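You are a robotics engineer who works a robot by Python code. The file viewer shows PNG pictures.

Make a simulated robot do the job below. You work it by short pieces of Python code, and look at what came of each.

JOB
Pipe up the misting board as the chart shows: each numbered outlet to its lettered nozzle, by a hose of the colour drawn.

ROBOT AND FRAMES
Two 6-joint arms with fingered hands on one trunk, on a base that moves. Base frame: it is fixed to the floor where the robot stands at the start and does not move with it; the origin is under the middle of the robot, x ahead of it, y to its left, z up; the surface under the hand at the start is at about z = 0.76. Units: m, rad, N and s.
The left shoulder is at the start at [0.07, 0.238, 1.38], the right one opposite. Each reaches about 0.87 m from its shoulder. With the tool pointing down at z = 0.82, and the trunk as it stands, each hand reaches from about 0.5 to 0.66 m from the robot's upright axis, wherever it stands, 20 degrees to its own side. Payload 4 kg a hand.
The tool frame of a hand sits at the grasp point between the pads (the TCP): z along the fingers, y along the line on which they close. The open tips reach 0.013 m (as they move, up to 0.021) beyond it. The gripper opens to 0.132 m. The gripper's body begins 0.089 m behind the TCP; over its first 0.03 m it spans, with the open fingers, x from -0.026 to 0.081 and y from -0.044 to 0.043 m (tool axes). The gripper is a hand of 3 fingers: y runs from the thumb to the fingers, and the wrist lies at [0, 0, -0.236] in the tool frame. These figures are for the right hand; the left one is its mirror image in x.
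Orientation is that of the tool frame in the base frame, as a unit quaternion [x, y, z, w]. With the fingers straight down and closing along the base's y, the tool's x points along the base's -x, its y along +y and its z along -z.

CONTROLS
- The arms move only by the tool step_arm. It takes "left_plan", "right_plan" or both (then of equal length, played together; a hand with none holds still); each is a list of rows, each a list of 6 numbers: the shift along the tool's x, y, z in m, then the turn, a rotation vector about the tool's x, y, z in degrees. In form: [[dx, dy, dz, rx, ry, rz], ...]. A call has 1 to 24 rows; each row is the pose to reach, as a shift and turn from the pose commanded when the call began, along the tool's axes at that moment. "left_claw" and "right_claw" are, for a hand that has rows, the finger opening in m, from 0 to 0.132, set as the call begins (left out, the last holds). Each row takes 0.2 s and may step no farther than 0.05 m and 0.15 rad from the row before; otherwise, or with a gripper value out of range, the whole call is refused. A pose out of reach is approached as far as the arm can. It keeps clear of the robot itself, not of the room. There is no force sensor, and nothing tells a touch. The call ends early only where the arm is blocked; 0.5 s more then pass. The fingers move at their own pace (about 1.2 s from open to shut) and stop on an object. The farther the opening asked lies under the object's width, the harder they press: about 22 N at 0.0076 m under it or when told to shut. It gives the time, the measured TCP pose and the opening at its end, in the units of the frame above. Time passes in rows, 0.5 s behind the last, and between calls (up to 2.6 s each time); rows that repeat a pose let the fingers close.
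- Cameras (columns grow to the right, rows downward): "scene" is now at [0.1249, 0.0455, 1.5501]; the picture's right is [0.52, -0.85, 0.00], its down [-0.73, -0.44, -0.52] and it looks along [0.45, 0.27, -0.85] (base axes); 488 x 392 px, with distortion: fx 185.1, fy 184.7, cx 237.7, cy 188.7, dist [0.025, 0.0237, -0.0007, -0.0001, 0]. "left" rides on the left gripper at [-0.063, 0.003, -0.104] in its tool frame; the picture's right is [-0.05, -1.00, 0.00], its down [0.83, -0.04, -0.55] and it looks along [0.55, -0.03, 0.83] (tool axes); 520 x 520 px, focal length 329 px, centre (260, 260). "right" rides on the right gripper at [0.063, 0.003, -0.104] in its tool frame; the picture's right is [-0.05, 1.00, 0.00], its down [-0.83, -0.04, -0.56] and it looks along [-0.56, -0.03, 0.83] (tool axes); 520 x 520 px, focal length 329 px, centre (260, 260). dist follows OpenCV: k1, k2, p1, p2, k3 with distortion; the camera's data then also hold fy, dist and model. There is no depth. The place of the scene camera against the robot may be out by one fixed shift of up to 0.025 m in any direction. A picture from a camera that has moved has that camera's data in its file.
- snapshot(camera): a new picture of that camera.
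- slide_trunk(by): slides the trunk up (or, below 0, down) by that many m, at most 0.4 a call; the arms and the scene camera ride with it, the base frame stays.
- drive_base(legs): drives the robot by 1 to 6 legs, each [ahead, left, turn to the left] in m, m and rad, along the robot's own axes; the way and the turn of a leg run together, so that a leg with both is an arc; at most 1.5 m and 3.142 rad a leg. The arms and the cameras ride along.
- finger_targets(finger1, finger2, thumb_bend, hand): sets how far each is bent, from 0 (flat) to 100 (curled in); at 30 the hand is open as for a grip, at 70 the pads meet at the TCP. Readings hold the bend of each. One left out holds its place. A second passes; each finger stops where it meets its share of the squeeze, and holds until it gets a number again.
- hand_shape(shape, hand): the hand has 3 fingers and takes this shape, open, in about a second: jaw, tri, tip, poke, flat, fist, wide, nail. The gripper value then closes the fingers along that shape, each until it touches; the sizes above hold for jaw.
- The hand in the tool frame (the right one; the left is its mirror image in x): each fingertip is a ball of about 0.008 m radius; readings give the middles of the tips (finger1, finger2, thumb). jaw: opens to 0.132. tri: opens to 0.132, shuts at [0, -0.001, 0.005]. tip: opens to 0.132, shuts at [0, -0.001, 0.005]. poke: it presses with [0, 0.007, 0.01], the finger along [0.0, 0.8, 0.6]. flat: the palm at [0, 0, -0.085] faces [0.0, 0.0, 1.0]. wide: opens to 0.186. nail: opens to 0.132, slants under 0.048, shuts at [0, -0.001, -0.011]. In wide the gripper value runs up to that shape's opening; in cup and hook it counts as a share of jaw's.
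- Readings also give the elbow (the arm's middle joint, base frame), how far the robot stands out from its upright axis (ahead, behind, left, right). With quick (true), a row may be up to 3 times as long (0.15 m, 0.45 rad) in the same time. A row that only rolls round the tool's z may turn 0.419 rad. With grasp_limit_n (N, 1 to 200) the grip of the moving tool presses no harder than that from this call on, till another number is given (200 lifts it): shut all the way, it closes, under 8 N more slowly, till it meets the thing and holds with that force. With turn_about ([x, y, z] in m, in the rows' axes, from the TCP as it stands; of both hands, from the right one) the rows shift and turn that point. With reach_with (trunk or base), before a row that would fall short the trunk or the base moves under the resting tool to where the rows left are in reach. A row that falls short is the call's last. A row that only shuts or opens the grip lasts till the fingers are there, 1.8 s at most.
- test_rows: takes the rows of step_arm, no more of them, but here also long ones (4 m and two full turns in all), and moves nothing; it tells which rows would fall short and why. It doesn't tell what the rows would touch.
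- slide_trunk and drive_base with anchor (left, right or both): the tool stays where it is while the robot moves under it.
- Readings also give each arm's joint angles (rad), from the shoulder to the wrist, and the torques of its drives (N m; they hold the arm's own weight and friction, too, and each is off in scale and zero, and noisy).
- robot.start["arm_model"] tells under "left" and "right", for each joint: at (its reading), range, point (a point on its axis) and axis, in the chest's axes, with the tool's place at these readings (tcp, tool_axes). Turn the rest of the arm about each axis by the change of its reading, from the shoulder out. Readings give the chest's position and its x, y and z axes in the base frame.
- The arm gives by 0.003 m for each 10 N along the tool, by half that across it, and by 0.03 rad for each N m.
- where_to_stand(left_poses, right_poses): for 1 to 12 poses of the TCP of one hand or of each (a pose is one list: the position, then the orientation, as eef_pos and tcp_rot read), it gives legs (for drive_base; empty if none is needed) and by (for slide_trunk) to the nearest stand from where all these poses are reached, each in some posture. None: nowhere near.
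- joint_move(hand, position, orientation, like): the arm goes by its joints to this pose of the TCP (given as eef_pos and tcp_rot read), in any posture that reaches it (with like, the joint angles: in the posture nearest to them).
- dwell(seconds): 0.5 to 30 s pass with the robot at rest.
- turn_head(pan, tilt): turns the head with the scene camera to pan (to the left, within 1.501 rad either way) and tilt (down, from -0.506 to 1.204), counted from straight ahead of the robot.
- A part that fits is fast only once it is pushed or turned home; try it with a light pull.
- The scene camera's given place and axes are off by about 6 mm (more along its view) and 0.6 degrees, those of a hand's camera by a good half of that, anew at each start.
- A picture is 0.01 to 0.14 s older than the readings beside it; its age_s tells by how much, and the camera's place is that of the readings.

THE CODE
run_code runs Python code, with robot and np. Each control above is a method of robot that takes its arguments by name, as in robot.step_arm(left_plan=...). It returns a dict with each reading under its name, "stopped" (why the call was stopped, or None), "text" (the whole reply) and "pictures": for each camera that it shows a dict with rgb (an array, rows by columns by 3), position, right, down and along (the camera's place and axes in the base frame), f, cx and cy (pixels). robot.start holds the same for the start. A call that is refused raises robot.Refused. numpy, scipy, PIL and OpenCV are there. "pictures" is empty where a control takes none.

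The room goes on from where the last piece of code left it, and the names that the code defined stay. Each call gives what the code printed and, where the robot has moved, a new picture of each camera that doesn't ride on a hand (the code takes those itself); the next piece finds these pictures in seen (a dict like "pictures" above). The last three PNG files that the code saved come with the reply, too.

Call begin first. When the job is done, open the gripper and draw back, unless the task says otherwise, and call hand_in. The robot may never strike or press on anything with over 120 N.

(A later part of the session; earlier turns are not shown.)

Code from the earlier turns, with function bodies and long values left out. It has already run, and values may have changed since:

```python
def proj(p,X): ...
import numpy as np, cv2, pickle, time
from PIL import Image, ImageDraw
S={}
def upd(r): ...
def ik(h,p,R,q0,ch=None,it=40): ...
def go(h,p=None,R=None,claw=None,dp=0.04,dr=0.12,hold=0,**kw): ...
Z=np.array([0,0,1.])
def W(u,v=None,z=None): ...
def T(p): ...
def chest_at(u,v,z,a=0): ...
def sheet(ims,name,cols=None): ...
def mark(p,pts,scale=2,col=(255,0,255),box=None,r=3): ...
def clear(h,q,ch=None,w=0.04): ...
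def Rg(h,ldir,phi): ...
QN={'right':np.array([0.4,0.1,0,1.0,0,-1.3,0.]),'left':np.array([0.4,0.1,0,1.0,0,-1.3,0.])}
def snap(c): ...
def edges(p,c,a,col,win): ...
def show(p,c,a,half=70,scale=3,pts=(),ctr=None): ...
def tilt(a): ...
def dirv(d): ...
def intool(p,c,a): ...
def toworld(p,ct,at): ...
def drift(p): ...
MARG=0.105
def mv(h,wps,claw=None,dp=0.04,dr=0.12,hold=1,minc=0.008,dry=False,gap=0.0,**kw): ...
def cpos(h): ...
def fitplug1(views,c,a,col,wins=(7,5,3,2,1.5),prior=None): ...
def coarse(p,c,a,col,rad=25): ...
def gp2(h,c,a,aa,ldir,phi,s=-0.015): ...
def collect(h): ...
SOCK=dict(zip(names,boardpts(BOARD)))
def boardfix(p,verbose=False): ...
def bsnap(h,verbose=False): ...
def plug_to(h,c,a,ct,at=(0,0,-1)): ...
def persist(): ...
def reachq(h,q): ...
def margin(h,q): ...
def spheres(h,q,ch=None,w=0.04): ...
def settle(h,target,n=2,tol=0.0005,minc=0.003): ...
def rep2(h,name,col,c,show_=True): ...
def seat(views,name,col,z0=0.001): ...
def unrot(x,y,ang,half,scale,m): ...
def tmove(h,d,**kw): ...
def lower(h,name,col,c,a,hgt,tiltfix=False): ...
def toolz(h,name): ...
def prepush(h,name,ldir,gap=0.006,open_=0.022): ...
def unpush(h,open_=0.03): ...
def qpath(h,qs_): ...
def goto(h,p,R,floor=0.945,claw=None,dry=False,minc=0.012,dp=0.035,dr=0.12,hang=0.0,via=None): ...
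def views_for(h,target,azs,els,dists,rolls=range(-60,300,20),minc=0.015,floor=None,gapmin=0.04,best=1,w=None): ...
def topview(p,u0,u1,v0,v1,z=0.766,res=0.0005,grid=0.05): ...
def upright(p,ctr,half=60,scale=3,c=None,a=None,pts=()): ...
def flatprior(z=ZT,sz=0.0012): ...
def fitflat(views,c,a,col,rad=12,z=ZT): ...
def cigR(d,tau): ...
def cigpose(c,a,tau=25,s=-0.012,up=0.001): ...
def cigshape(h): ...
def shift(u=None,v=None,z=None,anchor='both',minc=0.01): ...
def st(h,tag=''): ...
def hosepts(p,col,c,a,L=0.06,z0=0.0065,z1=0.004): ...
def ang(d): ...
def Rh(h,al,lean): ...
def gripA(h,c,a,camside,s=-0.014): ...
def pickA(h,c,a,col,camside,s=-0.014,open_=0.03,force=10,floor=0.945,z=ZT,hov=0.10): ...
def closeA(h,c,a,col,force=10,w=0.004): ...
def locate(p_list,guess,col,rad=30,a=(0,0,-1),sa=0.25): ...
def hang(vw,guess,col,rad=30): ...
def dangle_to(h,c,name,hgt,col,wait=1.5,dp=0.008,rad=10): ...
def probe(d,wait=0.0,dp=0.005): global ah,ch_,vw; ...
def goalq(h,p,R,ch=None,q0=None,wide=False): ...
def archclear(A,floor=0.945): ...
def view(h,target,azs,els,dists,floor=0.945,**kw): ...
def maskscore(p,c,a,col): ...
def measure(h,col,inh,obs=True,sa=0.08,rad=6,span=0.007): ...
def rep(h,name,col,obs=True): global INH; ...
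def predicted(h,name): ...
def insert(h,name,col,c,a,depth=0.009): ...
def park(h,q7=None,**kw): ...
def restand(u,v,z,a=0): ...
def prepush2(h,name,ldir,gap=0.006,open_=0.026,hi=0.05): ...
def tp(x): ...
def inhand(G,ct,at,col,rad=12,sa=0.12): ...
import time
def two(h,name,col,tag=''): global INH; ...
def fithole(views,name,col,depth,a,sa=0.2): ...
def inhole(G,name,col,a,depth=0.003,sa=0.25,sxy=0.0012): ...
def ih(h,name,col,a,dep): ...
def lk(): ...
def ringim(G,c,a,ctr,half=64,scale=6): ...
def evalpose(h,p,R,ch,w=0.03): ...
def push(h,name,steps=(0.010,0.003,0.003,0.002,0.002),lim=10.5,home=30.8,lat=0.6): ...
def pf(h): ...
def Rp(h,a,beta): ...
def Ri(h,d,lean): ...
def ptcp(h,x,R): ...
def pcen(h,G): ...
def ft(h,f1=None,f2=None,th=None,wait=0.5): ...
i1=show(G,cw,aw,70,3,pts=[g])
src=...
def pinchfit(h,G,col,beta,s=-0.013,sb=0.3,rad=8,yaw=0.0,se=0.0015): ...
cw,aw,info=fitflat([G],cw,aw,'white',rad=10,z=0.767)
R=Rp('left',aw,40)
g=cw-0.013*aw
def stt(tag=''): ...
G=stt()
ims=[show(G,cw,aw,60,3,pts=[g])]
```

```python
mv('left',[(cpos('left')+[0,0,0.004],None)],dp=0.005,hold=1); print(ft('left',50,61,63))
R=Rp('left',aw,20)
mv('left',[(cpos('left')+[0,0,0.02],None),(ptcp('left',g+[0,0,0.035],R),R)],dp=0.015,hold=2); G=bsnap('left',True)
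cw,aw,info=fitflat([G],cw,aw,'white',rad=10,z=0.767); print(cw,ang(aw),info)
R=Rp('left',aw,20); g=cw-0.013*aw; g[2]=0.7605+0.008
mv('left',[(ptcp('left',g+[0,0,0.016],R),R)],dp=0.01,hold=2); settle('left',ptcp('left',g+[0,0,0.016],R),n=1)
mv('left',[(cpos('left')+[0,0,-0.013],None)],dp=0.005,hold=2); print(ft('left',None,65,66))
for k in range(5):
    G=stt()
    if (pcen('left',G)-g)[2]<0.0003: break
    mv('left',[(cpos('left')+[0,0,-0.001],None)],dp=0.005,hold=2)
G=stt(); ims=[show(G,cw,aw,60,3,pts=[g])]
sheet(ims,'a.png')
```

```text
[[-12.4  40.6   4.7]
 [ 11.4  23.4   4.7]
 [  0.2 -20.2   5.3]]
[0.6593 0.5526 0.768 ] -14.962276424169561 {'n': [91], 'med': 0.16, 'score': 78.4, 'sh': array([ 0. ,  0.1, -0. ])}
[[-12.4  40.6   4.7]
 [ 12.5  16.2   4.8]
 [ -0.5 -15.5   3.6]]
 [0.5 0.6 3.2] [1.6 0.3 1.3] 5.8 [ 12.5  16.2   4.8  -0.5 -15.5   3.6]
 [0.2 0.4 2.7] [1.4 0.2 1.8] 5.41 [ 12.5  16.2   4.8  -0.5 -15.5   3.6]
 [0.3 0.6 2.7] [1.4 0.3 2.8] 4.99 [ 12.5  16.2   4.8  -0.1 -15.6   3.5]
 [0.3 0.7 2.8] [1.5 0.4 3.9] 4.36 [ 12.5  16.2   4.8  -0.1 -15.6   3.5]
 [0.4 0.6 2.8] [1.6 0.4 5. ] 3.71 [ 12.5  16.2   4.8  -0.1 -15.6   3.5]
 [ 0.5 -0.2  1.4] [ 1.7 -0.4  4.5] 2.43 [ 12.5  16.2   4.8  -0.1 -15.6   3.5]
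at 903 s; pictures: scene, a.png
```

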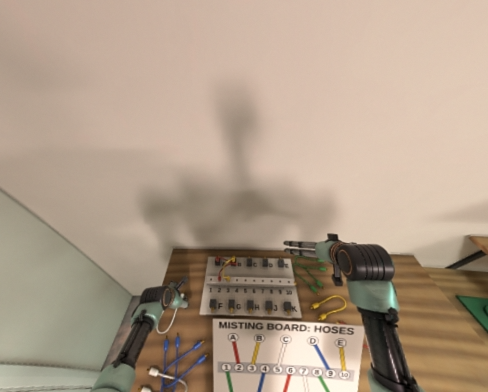

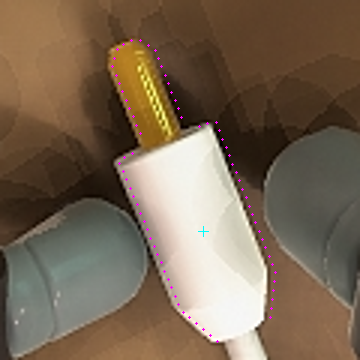

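```python
mv('left',[(cpos('left')+[0,0,0.003],None)],dp=0.005,hold=2,grasp_limit_n=10); G=stt()
print(ft('left',None,76,76,wait=1.0),S['left_bend']); G=stt(); c,a,info=pinchfit('left',G,'white',20); print(info); ims=[show(G,c,a,60,3)]
for dz in (0.002,0.003,0.005,0.01):
    mv('left',[(cpos('left')+[0,0,dz],None)],dp=0.003,hold=1); G=stt(); c,a,info=pinchfit('left',G,'white',info['beta']); print(info); ims+=[show(G,c,a,60,3)]
sheet(ims,'a.png')
```

```text
[1.8 1.1 2.3] [3.  0.9 2.4] 4.34 [ 12.5  16.2   4.8  -0.1 -17.    4.2]
[[-12.4  40.6   4.7]
 [ 11.5  10.2   2.6]
 [ -0.1 -11.3   2.6]] [50.0, 70.0, 67.0]
 [-0.7 -0.3  1.8] [ 0.5 -0.5  1.9] 5.89 [ 11.5  10.2   2.6  -0.1 -11.3   2.6]
{'n': [101], 'med': 0.26, 'score': 80.4, 'beta': 20.1, 'yaw': 0.047, 's': -0.0125, 'e': -0.0012}
 [0.1 0.6 3. ] [1.3 0.3 1.2] 5.48 [ 11.5  10.2   2.6  -0.1 -11.3   2.6]
{'n': [101], 'med': 0.22, 'score': 79.2, 'beta': 24.6, 'yaw': 0.07, 's': -0.0127, 'e': -0.0017}
 [0.6 0.  6.3] [ 1.7 -0.2  1.4] 5.87 [ 11.5  10.2   2.6  -0.1 -11.3   2.6]
{'n': [100], 'med': 0.21, 'score': 79.5, 'beta': 20.2, 'yaw': 0.055, 's': -0.0125, 'e': -0.0013}
 [ 0.2 -0.3 10.8] [ 1.4 -0.6  0.9] 5.7 [ 11.5  10.2   2.6  -0.1 -11.3   2.6]
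{'n': [102], 'med': 0.21, 'score': 79.0, 'beta': 20.0, 'yaw': 0.056, 's': -0.0126, 'e': -0.0014}
 [-0.3 -0.4 20.9] [ 0.8 -0.6  1. ] 5.66 [ 11.5  10.2   2.6  -0.1 -11.3   2.6]
{'n': [100], 'med': 0.23, 'score': 75.5, 'beta': 18.3, 'yaw': 0.055, 's': -0.0125, 'e': -0.0016}
at 909 s; pictures: scene, a.png
```

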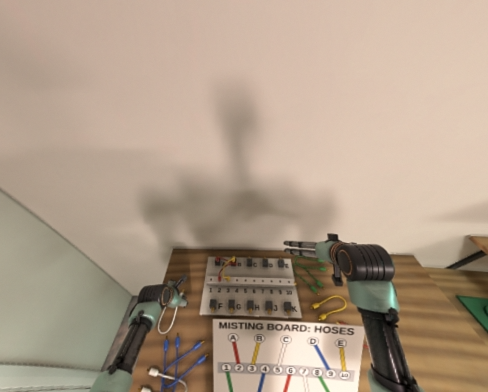

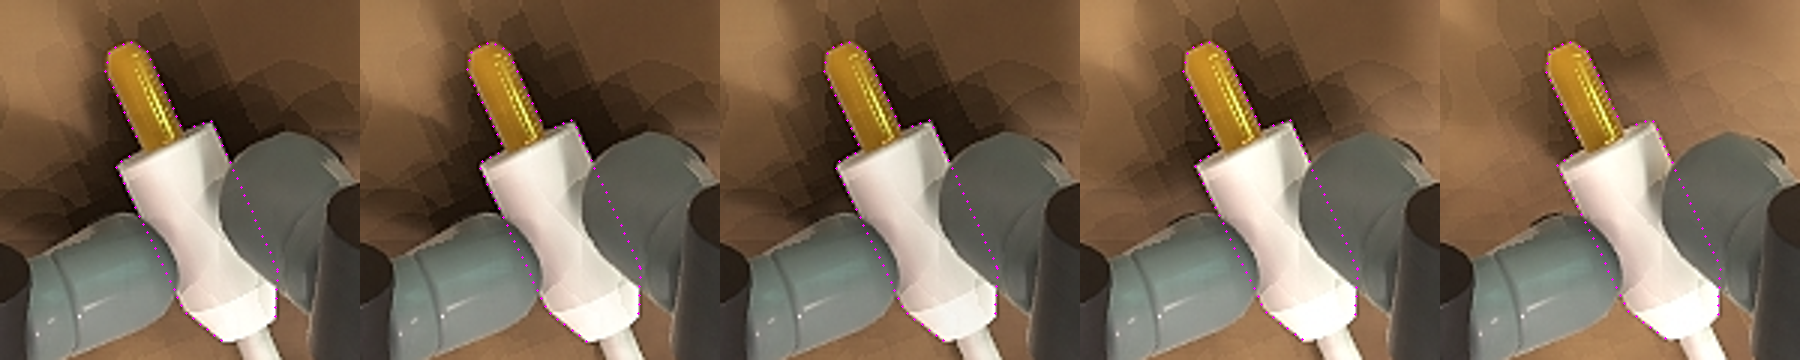

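```python
ims=[]
for dz in (0.05,0.06,0.06,0.04):
    mv('left',[(cpos('left')+[0,0,dz],None)],dp=0.01,hold=2); G=stt(); c,a,info=pinchfit('left',G,'white',info['beta']); print(info); ims+=[Image.fromarray(G['rgb'])]
sheet(ims,'a.png')
```

```text
[ 0.8 -0.1 71.3] [ 2.  -0.4  1.4] 6.36 [ 11.5  10.2   2.6  -0.1 -11.3   2.6]
{'n': [94], 'med': 0.29, 'score': 68.3, 'beta': 17.7, 'yaw': 0.068, 's': -0.0126, 'e': -0.002}
 [  0.7   0.4 131.5] [1.9 0.2 1.6] 6.03 [11.5  3.7 -0.2 -0.8 -6.6  1.3]
{'n': [30], 'med': 0.87, 'score': 13.8, 'beta': 37.6, 'yaw': 0.292, 's': -0.0168, 'e': 0.0035}
 [  0.6  -0.2 191.8] [ 1.8 -0.5  1.9] 6.8 [11.5  3.7 -0.2 -0.8 -6.6  1.3]
{'n': [31], 'med': 0.72, 'score': 16.2, 'beta': 55.6, 'yaw': 0.035, 's': -0.02, 'e': -0.0084}
 [  0.4  -0.  230.8] [ 1.6 -0.3  0.9] 6.65 [11.5  3.7 -0.2 -0.8 -6.6  1.3]
{'n': [26], 'med': 0.51, 'score': 15.1, 'beta': 72.2, 'yaw': 0.04, 's': -0.0233, 'e': 0.0023}
at 917 s; pictures: scene
```

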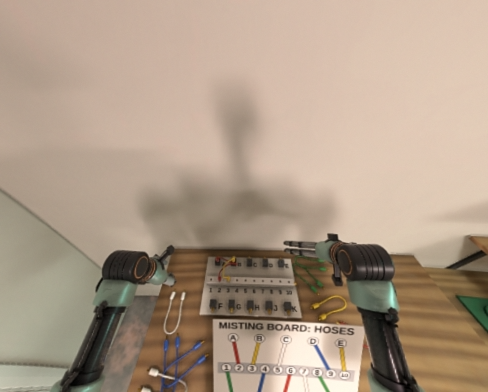

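```python
print(ft('left',50,50,50)); G=bsnap('left')
sheet(ims[:2]+[Image.fromarray(G['rgb'])],'a.png')
```

```text
[[-12.4  40.6   4.7]
 [ 12.6  32.7   5.7]
 [  0.5 -41.7   4.5]]
at 919 s; pictures: scene, a.png
```

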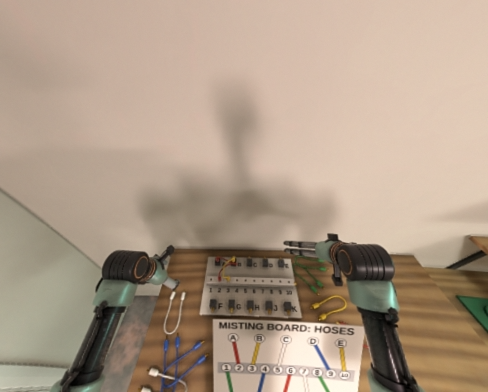

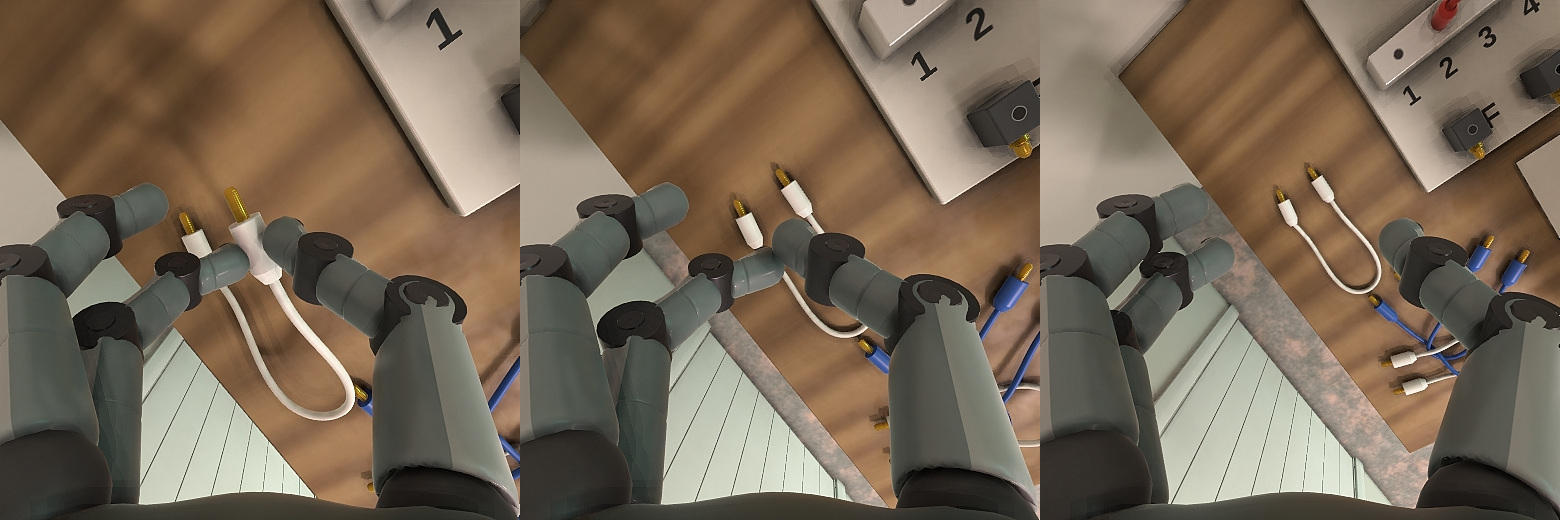

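```python
go('left',claw=0.03,hold=1,grasp_limit_n=20)
R=Rg('left',ang(aw)+180,0); goto('left',np.array([0.645,0.555,0.86]),R,claw=0.03); go('left',hold=2); G=bsnap('left')
cw,aw,info=fitflat([G],cw,aw,'white',rad=25,z=0.7675); print(cw,ang(aw),info)
sheet([show(G,cw,aw,80,3),Image.fromarray(G['rgb'])],'a.png')
```

```text
[0.6646 0.5503 0.7674] -0.8321629920021699 {'n': [76], 'med': 0.24, 'score': 62.6, 'sh': array([ 0.,  0., -0.])}
at 922 s; pictures: scene, a.png
```

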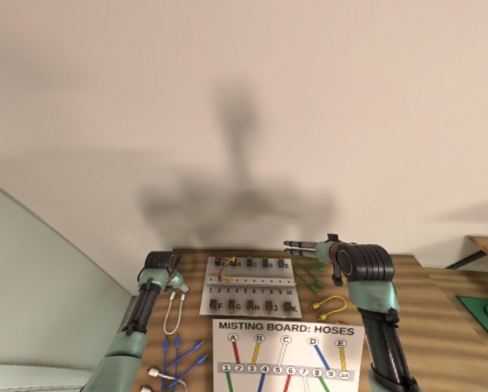

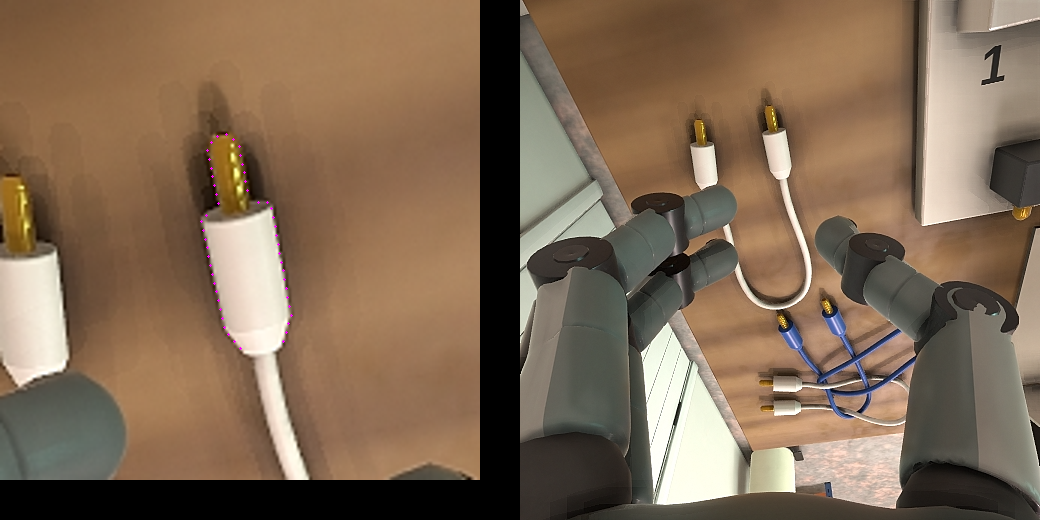

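```python
src='''
def touchdown(h,n=7,step=0.001,thr=0.0014,verbose=False):
    d0=drift(snap(h))[2]; ex=0
    for k in range(n):
        mv(h,[(cpos(h)+[0,0,-step],None)],dp=0.005,hold=1,minc=0.003); G=snap(h); ex=drift(G)[2]-d0
        if verbose: print('  z',round(T(G['tool'][0])[2],4),'ex',round(ex*1000,1),S[h+'_joint torques'][3])
        if ex>thr: break
    if ex>0.0008: mv(h,[(cpos(h)+[0,0,ex-0.0006],None)],dp=0.005,hold=1,minc=0.003)
    return ex
def gripfit(h,G,col,beta,s=-0.014,sb=0.3,rad=8,yaw=0.0,se=0.002,e=0.002):
    """own camera; three-finger grip, pin on the camera side; beta=0: plug square to the tool, 90: along it"""
    t,R=G['tool']; tp=G['tips']; sg=-1 if h=='left' else 1; pc=np.array([0,tp[2][1]+0.013,0.0045]); mt=np.array([sg*1.,0,0]); zt=np.array([0,0,1.]); nt=np.array([0,1.,0]); b=np.radians(beta)
    at=mt*np.cos(b)+zt*np.sin(b)+yaw*nt; at/=np.linalg.norm(at); kt=zt*np.cos(b)-mt*np.sin(b)
    c,a=toworld(G,pc-s*at+e*kt,at); X=T(t+R@pc); n=T(R@nt); a0=a.copy(); k=T(R@kt); sk=np.sign(np.cross(n,a0)@k)
    if rad: c,_=coarse(G,c,a,col,rad)
    def pr(cc,aa):
        d=X-cc; ee=aa*(d@aa)-d; kk=sk*np.cross(n,aa)
        return np.array([(ee@kk-e)/se,ee@n/0.002,(d@aa-s)/0.003,(aa-a0)@n/0.1,(aa-a0)@k/sb])*0.7
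    c,a,info=fitplug1([G],c,a,col,(6,4,3,2,2),pr); ct,at=intool(G,c,a); d=X-c
    info.update(beta=round(float(np.degrees(np.arctan2(at[2],at@mt))),1),yaw=round(float(at@nt),3),s=round(float(d@a),4),e=round(float((a*(d@a)-d)@(sk*np.cross(n,a))),4)); info.pop('sh')
    return c,a,info
def tipsmm(h): return (np.array(S[h+'_fingertips'])*1000).round(1).tolist()
'''
open('lib27.py','a').write(src); exec(src)
g,R=gripA('left',cw,aw,'pin',-0.014)
mv('left',[(g+[0,0,0.04],R)],dp=0.02,hold=2); G=bsnap('left'); cw,aw,info=fitflat([G],cw,aw,'white',rad=8,z=0.7675); print(cw,ang(aw),info)
g,R=gripA('left',cw,aw,'pin',-0.014)
mv('left',[(g+[0,0,0.018],R)],dp=0.012,hold=2); settle('left',g+[0,0,0.018],n=1); mv('left',[(cpos('left')+[0,0,-0.014],None)],dp=0.005,hold=2,claw=0.022)
touchdown('left',verbose=True)
go('left',claw=0.0055,hold=2,grasp_limit_n=6); upd(robot.dwell(seconds=0.8)); G=bsnap('left'); c,a,info=gripfit('left',G,'white',0); print(info,tipsmm('left')); ims=[show(G,c,a,70,3)]
mv('left',[(cpos('left')+[0,0,0.03],None)],dp=0.006,hold=2); G=bsnap('left'); c,a,info=gripfit('left',G,'white',0); print(info,tipsmm('left')); ims+=[show(G,c,a,70,3)]
sheet(ims,'a.png')
```

```text
[0.6652 0.5503 0.7676] -1.2715196331314176 {'n': [92], 'med': 0.22, 'score': 78.4, 'sh': array([ 0., -0.,  0.])}
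  z 0.7752 ex -0.6 5.45
  z 0.7732 ex -1.6 5.25
  z 0.773 ex -0.7 4.64
  z 0.7729 ex 0.1 3.75
  z 0.7728 ex 1.0 3.92
  z 0.7729 ex 2.2 2.97
{'n': [100], 'med': 0.82, 'score': 43.7, 'beta': 24.3, 'yaw': -0.002, 's': -0.0108, 'e': 0.024} [[-12.1, 12.5, 5.8], [11.4, 11.1, 5.3], [-0.1, -14.8, 3.1]]
{'n': [112], 'med': 0.63, 'score': 59.7, 'beta': 6.5, 'yaw': -0.017, 's': -0.0134, 'e': 0.0056} [[-12.1, 12.5, 5.8], [11.9, 11.4, 5.3], [0.0, -15.0, 4.8]]
at 934 s; pictures: scene, a.png
```

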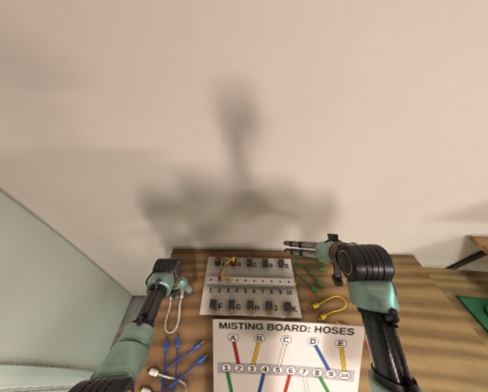

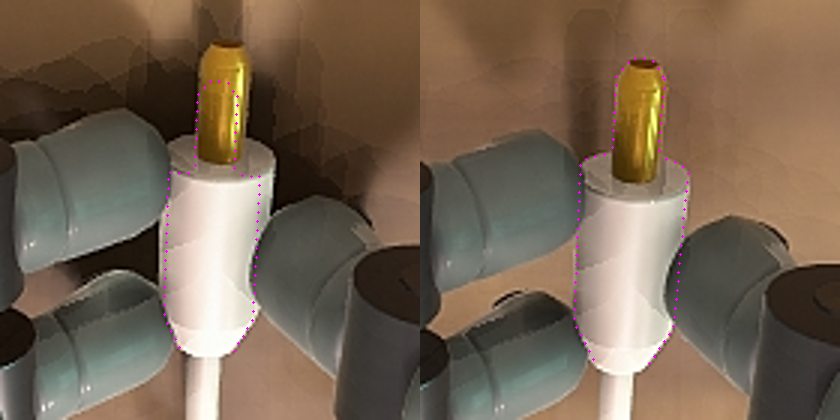

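```python
src='''
def ballmask(p,xy,r=0.0088):
    if 'tips' not in p or p.get('nomask'): return np.zeros(len(xy),bool)
    t,R=p['tool']; m=np.zeros(len(xy),bool)
    for i,b in enumerate(p['tips']):
        sy=-1 if i==2 else 1
        for k in (0,0.006,0.012,0.02):
            X=t+R@(np.array(b)+k*np.array([0,0.75*sy,-0.66])); uv=proj(p,X)[0]; d=np.linalg.norm(X-p['position'])
            m|=np.linalg.norm(xy-uv,axis=1)<r*p['f']/d
    return m
_edges0=globals().get('_edges0',edges)
def edges(p,c,a,col,win):
    E=_edges0(p,c,a,col,win)
    if len(E)==0: return E
    return E[~(ballmask(p,E[:,:2])&(E[:,4]==0))]
'''
open('lib27.py','a').write(src); exec(src)
c,a,info=gripfit('left',G,'white',0,e=0.0013,se=0.001); print(info)
GC=np.array([0,-0.001,0.0047])
def wipeposes(h,tip,d,ths,leans,L=0.0275):
    out=[]
    for th,ln in zip(ths,leans):
        a=dirv(d)*np.cos(np.radians(th))-Z*np.sin(np.radians(th)); R=Rg(h,d+180,ln)
        x=tip-dirv(d)*(0.0014+0.0016*np.sin(np.radians(th))**2)-L*a; out.append((x-T(R@GC),R))
    return out
wps=wipeposes('left',np.array([0.645,0.465,0.767]),-90,[35,60,90],[35,30,15])
for (u,v) in ((0.24,0.15),(0.18,0.15),(0.2,0.12)):
    ch=chest_at(u,v,1.48)
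    for p,R in wps:
        r=evalpose('left',p,R,ch,0.01); print((u,v),p,None if r is None else (r[0].round(2),round(r[1],2),round(r[2],3),r[3]))
sheet([show(G,c,a,70,3)],'a.png')
```

```text
{'n': [88], 'med': 0.36, 'score': 59.4, 'beta': 2.5, 'yaw': -0.018, 's': -0.014, 'e': 0.0033}
(0.24, 0.15) [0.646  0.4868 0.7866] (array([ 0.18, -0.06,  0.  ,  0.84, -0.75, -1.15,  0.38]), np.float64(0.19), np.float64(-0.009), 'chart')
(0.24, 0.15) [0.646  0.479  0.7949] (array([ 0.12, -0.05,  0.  ,  0.98, -0.62, -1.19,  0.27]), np.float64(0.21), np.float64(-0.003), 'chart')
(0.24, 0.15) [0.646  0.4668 0.799 ] (array([ 0.07,  0.04,  0.  ,  1.15, -0.24, -1.23,  0.08]), np.float64(0.29), np.float64(0.009), 'chart')
(0.18, 0.15) [0.646  0.4868 0.7866] None
(0.18, 0.15) [0.646  0.479  0.7949] (array([ 0.39, -0.04,  0.  ,  0.6 , -0.64, -1.1 ,  0.35]), np.float64(0.21), np.float64(0.009), 'chart')
(0.18, 0.15) [0.646  0.4668 0.799 ] (array([ 0.3 ,  0.03,  0.  ,  0.85, -0.25, -1.16,  0.09]), np.float64(0.29), np.float64(0.016), 'chart')
(0.2, 0.12) [0.646  0.4868 0.7866] (array([ 0.37, -0.01,  0.  ,  0.57, -0.72, -1.07,  0.41]), np.float64(0.25), np.float64(0.003), 'chart')
(0.2, 0.12) [0.646  0.479  0.7949] (array([ 0.28,  0.01,  0.  ,  0.77, -0.58, -1.12,  0.27]), np.float64(0.26), np.float64(0.002), 'chart')
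(0.2, 0.12) [0.646  0.4668 0.799 ] (array([ 0.22,  0.09,  0.  ,  0.95, -0.18, -1.18,  0.05]), np.float64(0.35), np.float64(0.013), 'chart')
at 934 s; pictures: a.png
```

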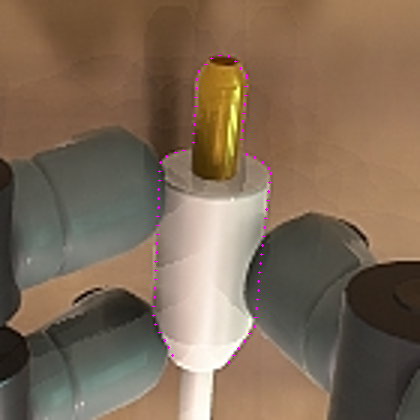

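```python
for d,u0 in ((-70,0.635),(-60,0.625),(-60,0.61)):
  wps=wipeposes('left',np.array([u0,0.465,0.767]),d,[35,60,90],[35,30,15])
  for (u,v) in ((0.24,0.15),(0.215,0.16),(0.2,0.12)):
    ch=chest_at(u,v,1.49); rs=[evalpose('left',p,R,ch,0.01) for p,R in wps]
    print(d,u0,(u,v),[None if r is None else (round(r[0][3],2),round(r[1],2),round(r[2],3),r[3]) for r in rs])
```

```text
-70 0.635 (0.24, 0.15) [(np.float64(0.53), np.float64(0.21), np.float64(0.019), 'board'), (np.float64(0.77), np.float64(0.22), np.float64(0.017), 'chart'), (np.float64(1.05), np.float64(0.3), np.float64(0.02), 'chart')]
-70 0.635 (0.215, 0.16) [None, (np.float64(0.57), np.float64(0.21), np.float64(0.027), 'chart'), (np.float64(0.93), np.float64(0.28), np.float64(0.023), 'chart')]
-70 0.635 (0.2, 0.12) [None, (np.float64(0.37), np.float64(0.22), np.float64(0.038), 'board'), (np.float64(0.82), np.float64(0.35), np.float64(0.025), 'chart')]
-60 0.625 (0.24, 0.15) [(np.float64(0.44), np.float64(0.22), np.float64(0.019), 'board'), (np.float64(0.73), np.float64(0.24), np.float64(0.022), 'chart'), (np.float64(1.05), np.float64(0.31), np.float64(0.021), 'chart')]
-60 0.625 (0.215, 0.16) [None, (np.float64(0.5), np.float64(0.22), np.float64(0.034), 'chart'), (np.float64(0.93), np.float64(0.29), np.float64(0.024), 'chart')]
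-60 0.625 (0.2, 0.12) [None, None, (np.float64(0.82), np.float64(0.36), np.float64(0.026), 'chart')]
-60 0.61 (0.24, 0.15) [(np.float64(0.6), np.float64(0.22), np.float64(0.014), 'chart'), (np.float64(0.83), np.float64(0.23), np.float64(0.011), 'chart'), (np.float64(1.12), np.float64(0.31), np.float64(0.013), 'chart')]
-60 0.61 (0.215, 0.16) [None, (np.float64(0.65), np.float64(0.22), np.float64(0.019), 'chart'), (np.float64(1.01), np.float64(0.29), np.float64(0.015), 'chart')]
-60 0.61 (0.2, 0.12) [None, (np.float64(0.5), np.float64(0.29), np.float64(0.026), 'chart'), (np.float64(0.91), np.float64(0.36), np.float64(0.016), 'chart')]
at 934 s; pictures: none, as the robot has not moved
```

```python
shift(0.243,0.15,1.485,anchor='left')
WD=-70; TIP=np.array([0.635,0.465,0.766])
p,R=wipeposes('left',TIP-dirv(WD)*0.012+[0,0,0.004],WD,[35],[35])[0]
mv('left',[(np.array([0.63,0.52,0.815]),Rg('left',WD+180,5)),(p+[0,0,0.015],R),(p,R)],dp=0.012,dr=0.08,hold=2); G=bsnap('left',True)
c,a,info=gripfit('left',G,'white',0,e=0.0013,se=0.001); print(info,c+0.0138*a,tilt(a),tipsmm('left'))
edge=[W(u_,0.463,z_) for u_ in (0.6,0.62,0.64,0.66,0.68) for z_ in (0.76,0.775)]
sheet([show(G,c,a,87,4),mark(G,edge,scale=696/520)],'a.png')
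```

```text
left err 0.0000 margin 0.22 clear 0.008 chart armgap 0.315 q [ 0.26 -0.04  0.    0.73 -0.63 -1.29  0.62]
Traceback (most recent call last):
  File "code186", line 4, in <module>
    mv('left',[(np.array([0.63,0.52,0.815]),Rg('left',WD+180,5)),(p+[0,0,0.015],R),(p,R)],dp=0.012,dr=0.08,hold=2); G=bsnap('left',True)
    ~~^^^^^^^^^^^^^^^^^^^^^^^^^^^^^^^^^^^^^^^^^^^^^^^^^^^^^^^^^^^^^^^^^^^^^^^^^^^^^^^^^^^^^^^^^^^^^^^^^^^^^^^^^^^^
Stop: plan refused
at 938 s; pictures: scene
```

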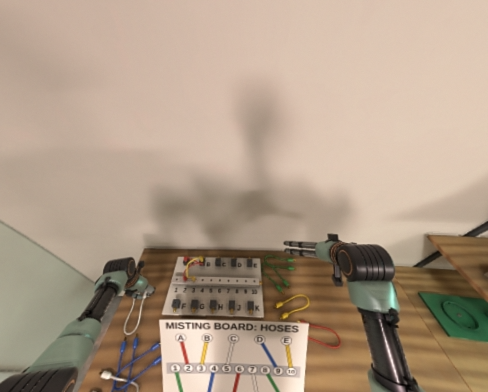

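```python
TIP=np.array([0.64,0.465,0.766])
p,R=wipeposes('left',TIP-dirv(WD)*0.012+[0,0,0.004],WD,[35],[35])[0]
wp=[(np.array([0.655,0.52,0.815]),Rg('left',WD+180,5)),(p+[0.005,0,0.015],R),(p,R)]
mv('left',wp,dry=True); mv('left',wp,dp=0.012,dr=0.08,hold=2); G=bsnap('left',True)
c,a,info=gripfit('left',G,'white',0,e=0.0013,se=0.001); print(info,c+0.0138*a,tilt(a),tipsmm('left'))
edge=[W(u_,0.463,z_) for u_ in (0.6,0.62,0.64,0.66,0.68) for z_ in (0.76,0.775)]
sheet([show(G,c,a,87,4),mark(G,edge,scale=696/520)],'a.png')
```

```text
left err 0.0000 margin 0.22 clear 0.013 chart armgap 0.319 q [ 0.29 -0.04  0.    0.69 -0.63 -1.28  0.63]
{'n': [71], 'med': 0.54, 'score': 41.1, 'beta': -2.3, 'yaw': 0.011, 's': -0.0128, 'e': 0.0071} [0.6327 0.4817 0.7652] (np.float64(57.0), np.float64(-69.0)) [[-12.1, 12.5, 5.8], [11.9, 11.4, 5.3], [0.0, -15.0, 4.8]]
at 944 s; pictures: scene, a.png
```

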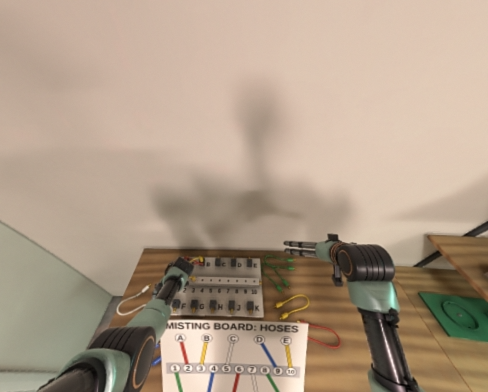

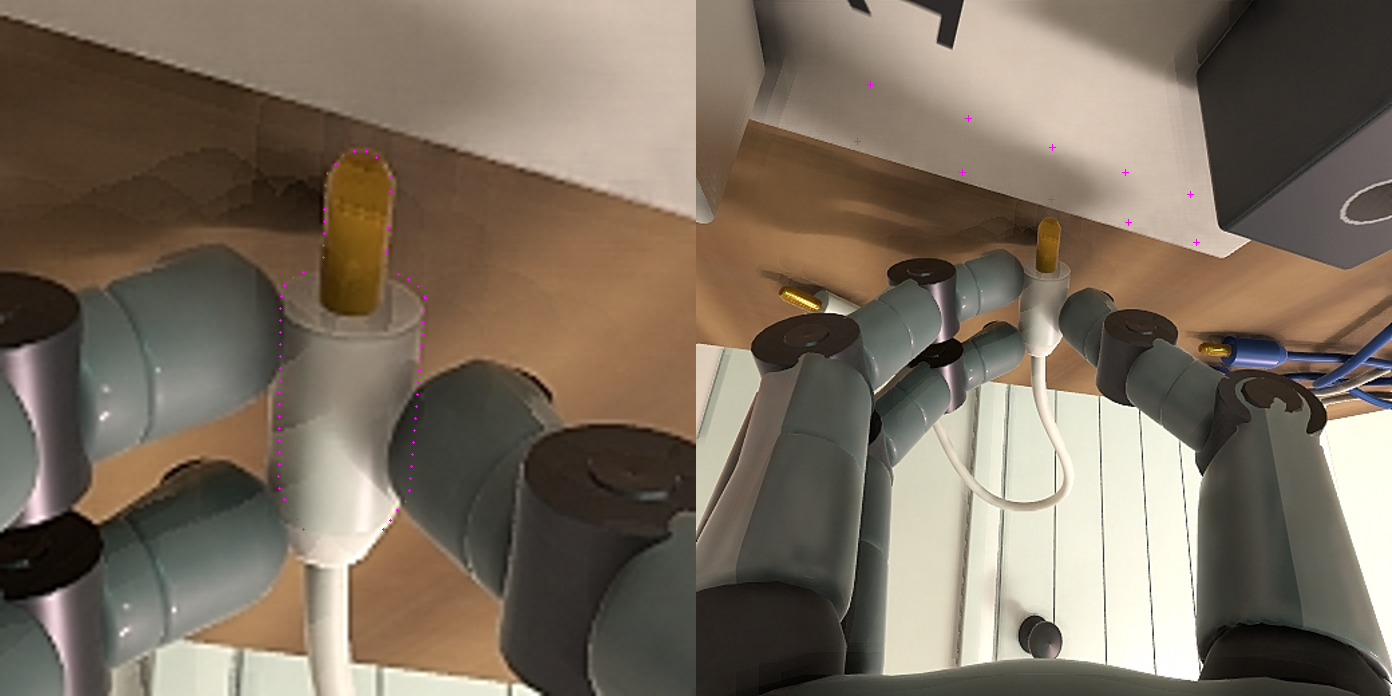

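```python
TIP=np.array([0.640,0.4638,0.767]); ims=[]
ths=[35,45,55,65,75,85]; lns=[35,35,35,32,28,24]
for wp,th,ln in zip(wipeposes('left',TIP,WD,ths,lns),ths,lns):
    mv('left',[wp],dp=0.003,dr=0.04,hold=1); G=snap('left'); print(th,ln,tipsmm('left'),(drift(G)*1000).round(1))
    ims.append(Image.fromarray(G['rgb']).crop((170,130,350,310)).resize((540,540),Image.BICUBIC))
    if G['tips'][1][1]-G['tips'][2][1]<0.0215 and G['tips'][0][1]-G['tips'][2][1]<0.0215: print('closed'); break
sheet(ims,'a.png',3)
```

```text
35 35 [[-12.1, 12.5, 5.8], [11.9, 11.4, 5.3], [-0.3, -14.4, 4.2]] [ 0.1 -0.9 -0.2]
45 35 [[-11.9, 11.4, 4.7], [12.3, 9.4, 5.0], [0.2, -12.3, 4.0]] [ 0.4 -1.4 -0.4]
55 35 [[-11.9, 11.4, 4.7], [12.3, 9.4, 5.0], [0.2, -12.3, 4.0]] [ 0.5 -1.6  1.4]
65 32 [[-11.9, 11.4, 4.7], [12.3, 9.4, 5.0], [0.2, -12.3, 4.0]] [-0.9 -0.9  0.6]
75 28 [[-11.9, 11.4, 4.7], [12.3, 9.4, 5.0], [0.2, -12.3, 4.0]] [ 1.4 -0.6  0.3]
85 24 [[-11.9, 11.4, 4.7], [12.3, 9.4, 5.0], [0.2, -12.3, 4.0]] [ 1.1 -0.2  1.9]
at 955 s; pictures: scene, a.png
```

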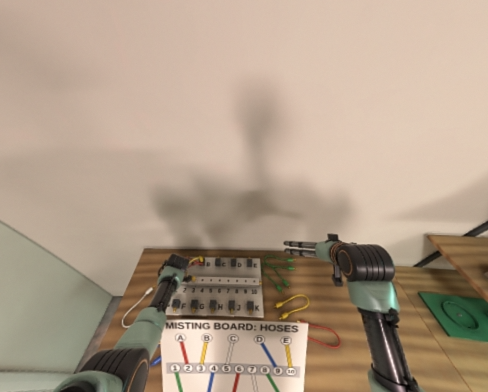

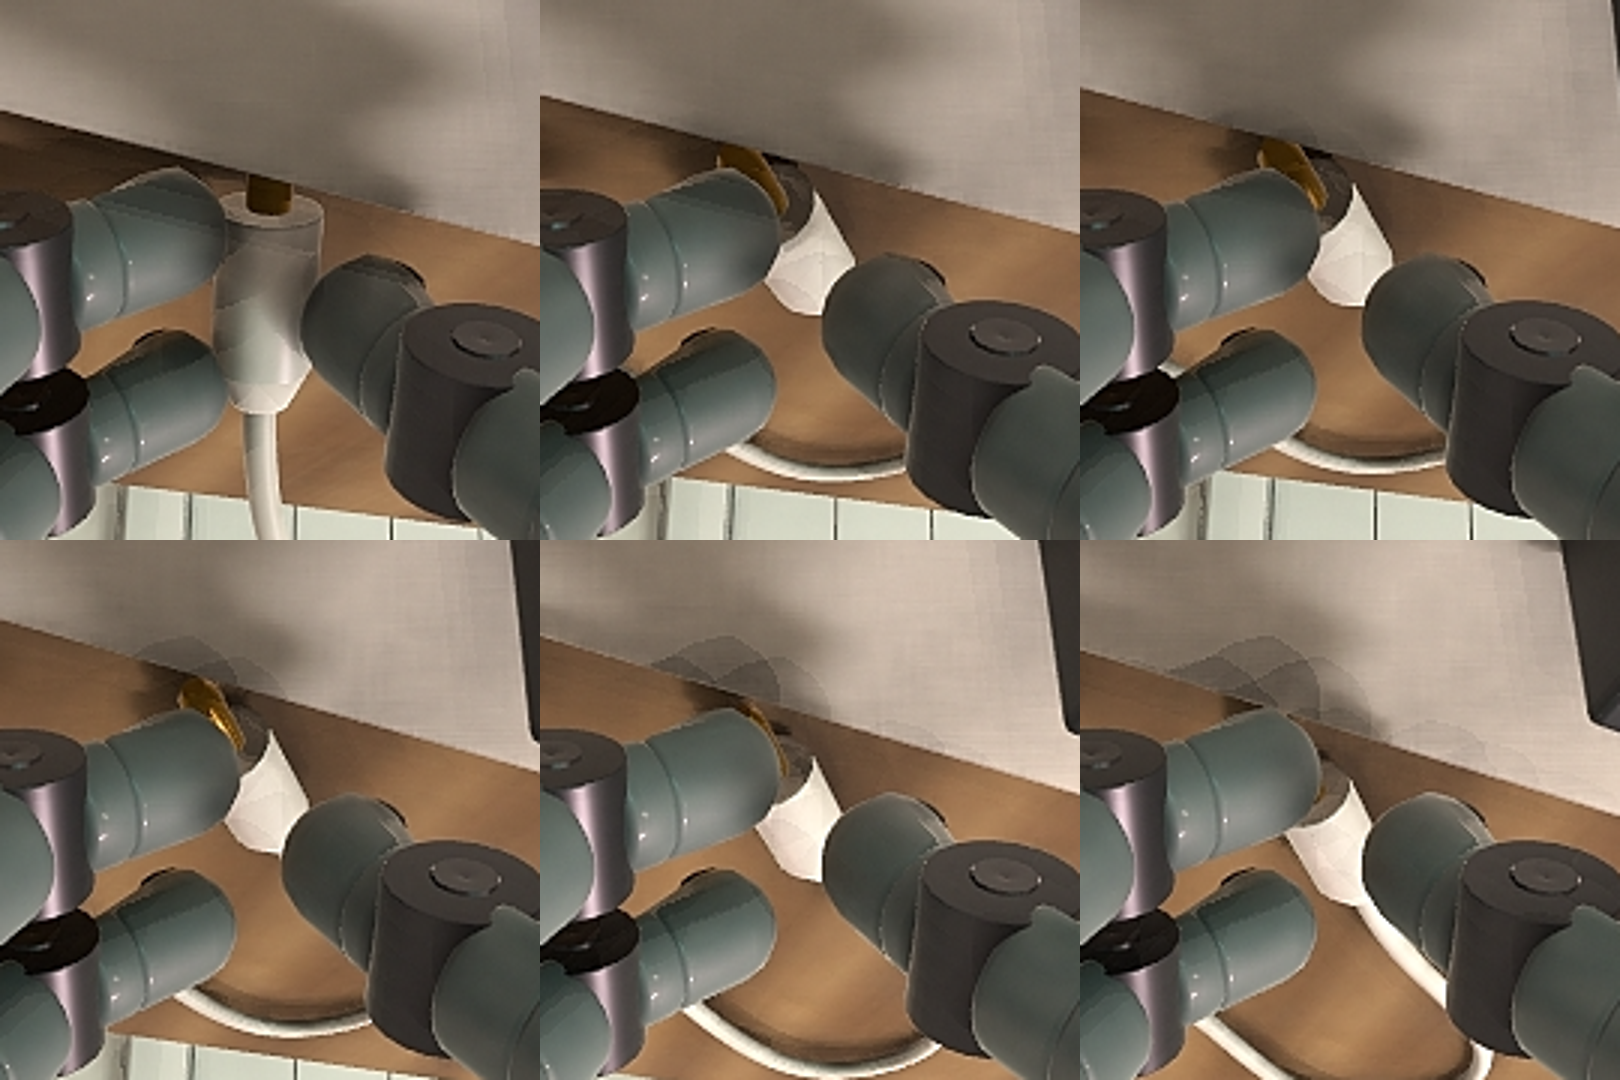

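```python
mv('left',[(cpos('left')+[0.02,0.04,0.06],Rg('left',WD+180,5)),(cpos('left')+[0.02,0.06,0.17],Rg('left',WD+180,0))],dp=0.02,claw=0.03,grasp_limit_n=20); GL=bsnap('left')
park('left'); upd(robot.hand_shape(shape='jaw',hand='right')); go('right',claw=0.04,hold=1)
restand(0.275,0.22,1.48)
R=Rg('right',0,0); goto('right',np.array([0.76,-0.03,0.95]),R); go('right',hold=2); G=bsnap('right',True)
sheet([Image.fromarray(GL['rgb']),Image.fromarray(G['rgb'])],'b.png'); topview(G,0.5,0.89,-0.24,0.12,z=0.765,res=0.0004).save('a.png')
```

```text
right holes ['9', '10', 'E'] fix mm [ 1.1  0.2  0.2 -0.2  0.4 -0. ] res 0.12
at 968 s; pictures: scene, b.png, a.png
```

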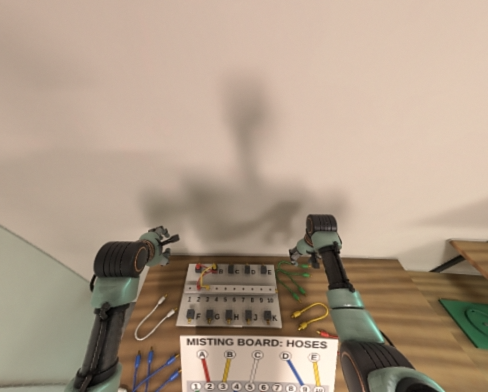

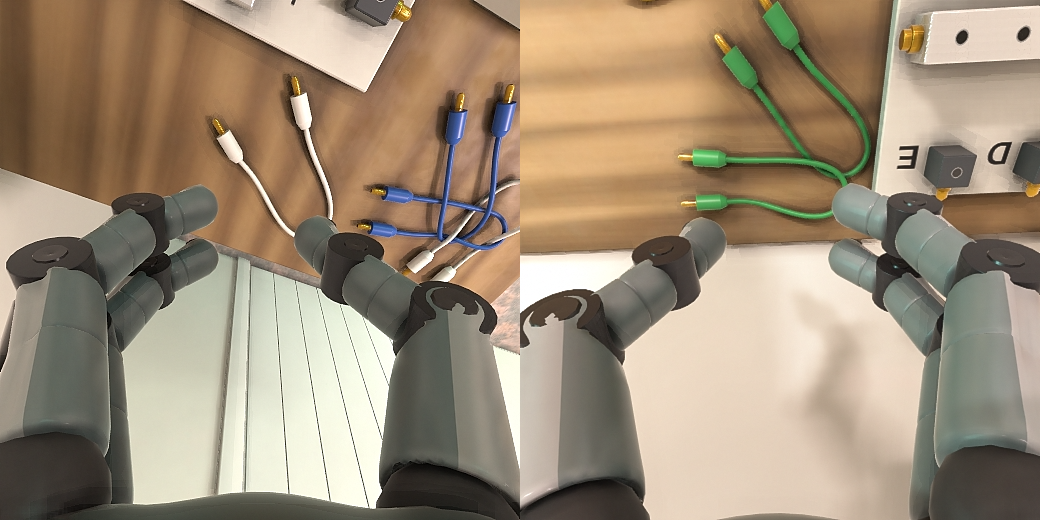

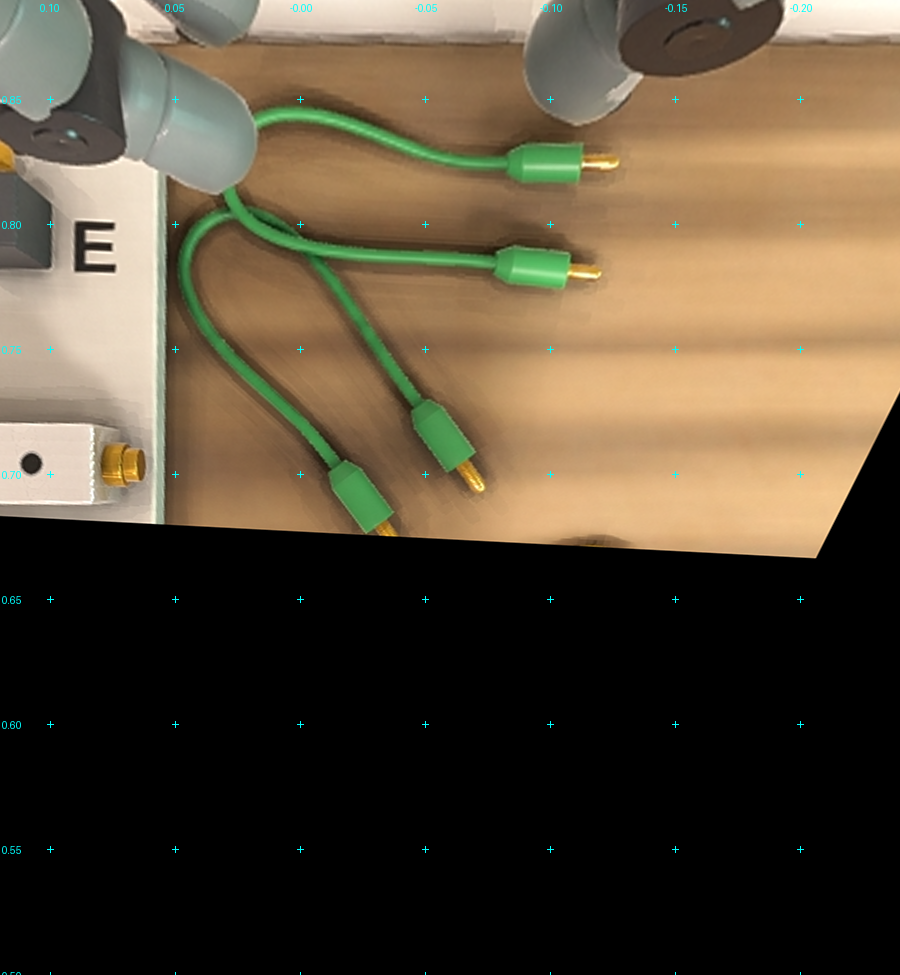

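```python
src='''
def evalpose(h,p,R,ch,w=0.03,q0=None):
    best=None
    for s in ([q0] if q0 is not None else [])+[np.r_[QN[h][:6],q7] for q7 in(0,2.2,-2.2)]:
        q,e=ik(h,W(p),R,np.array(s,float),ch,it=25)
        if e<5e-4 and q[5]<-0.15 and abs(q[4])<2.1 and q[1]<1.3:
            m=margin(h,q)
            if best is None or m>best[1]: best=(q,m)
            if m>0.1: break
    if best is None: return None
    cl=clear(h,best[0],ch,w); cl.pop('board'); cl['table']+=0.02
    return best[0],best[1],min(cl.values()),min(cl,key=cl.get)
def stands(h,poses,us=(0.30,0.27,0.24,0.21),vs=(0.31,),zs=(1.36,1.39,1.42,1.45,1.485),an=(0,),w=0.01,n=5):
    out=[]
    for a in an:
      for v in vs:
        for u in us:
          for z in zs:
            ch=chest_at(u,v,z,np.radians(a)); q=None; m=9;c=9;k=None;q4=9
            for p,R in poses:
                r=evalpose(h,p,R,ch,w,q)
                if r is None or r[1]<MARG or r[2]<0: m=-1;break
                q=r[0]; m=min(m,r[1]); q4=min(q4,q[3])
                if r[2]<c: c,k=r[2],r[3]
            if m>0: out.append((min(c,0.035)+0.1*min(m,0.2)+0.03*min(q4,0.75)-0.0002*abs(a),(u,v,z,a),round(m,2),round(c,3),k,round(q4,2)))
    out.sort(key=lambda x:-x[0]); return out[:n]
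def levelpose(h,name,al,lean,hgt):
    R=Rh(h,al,lean); return SOCK[name]+[0,0,hgt+0.0138+0.015]-T(R@np.array([0,0,0.006])),R
'''
open('lib27.py','a').write(src); exec(src)
t0=time.time()
for al in (100,107,115):
    ps=[levelpose('right','F',al,83,hg) for hg in (-0.009,0.09)]
    print(al,stands('right',ps,an=(0,8,15),n=4))
print(time.time()-t0)
```

```text
100 []
107 []
115 []
5.493695259094238
at 968 s; pictures: none, as the robot has not moved
```

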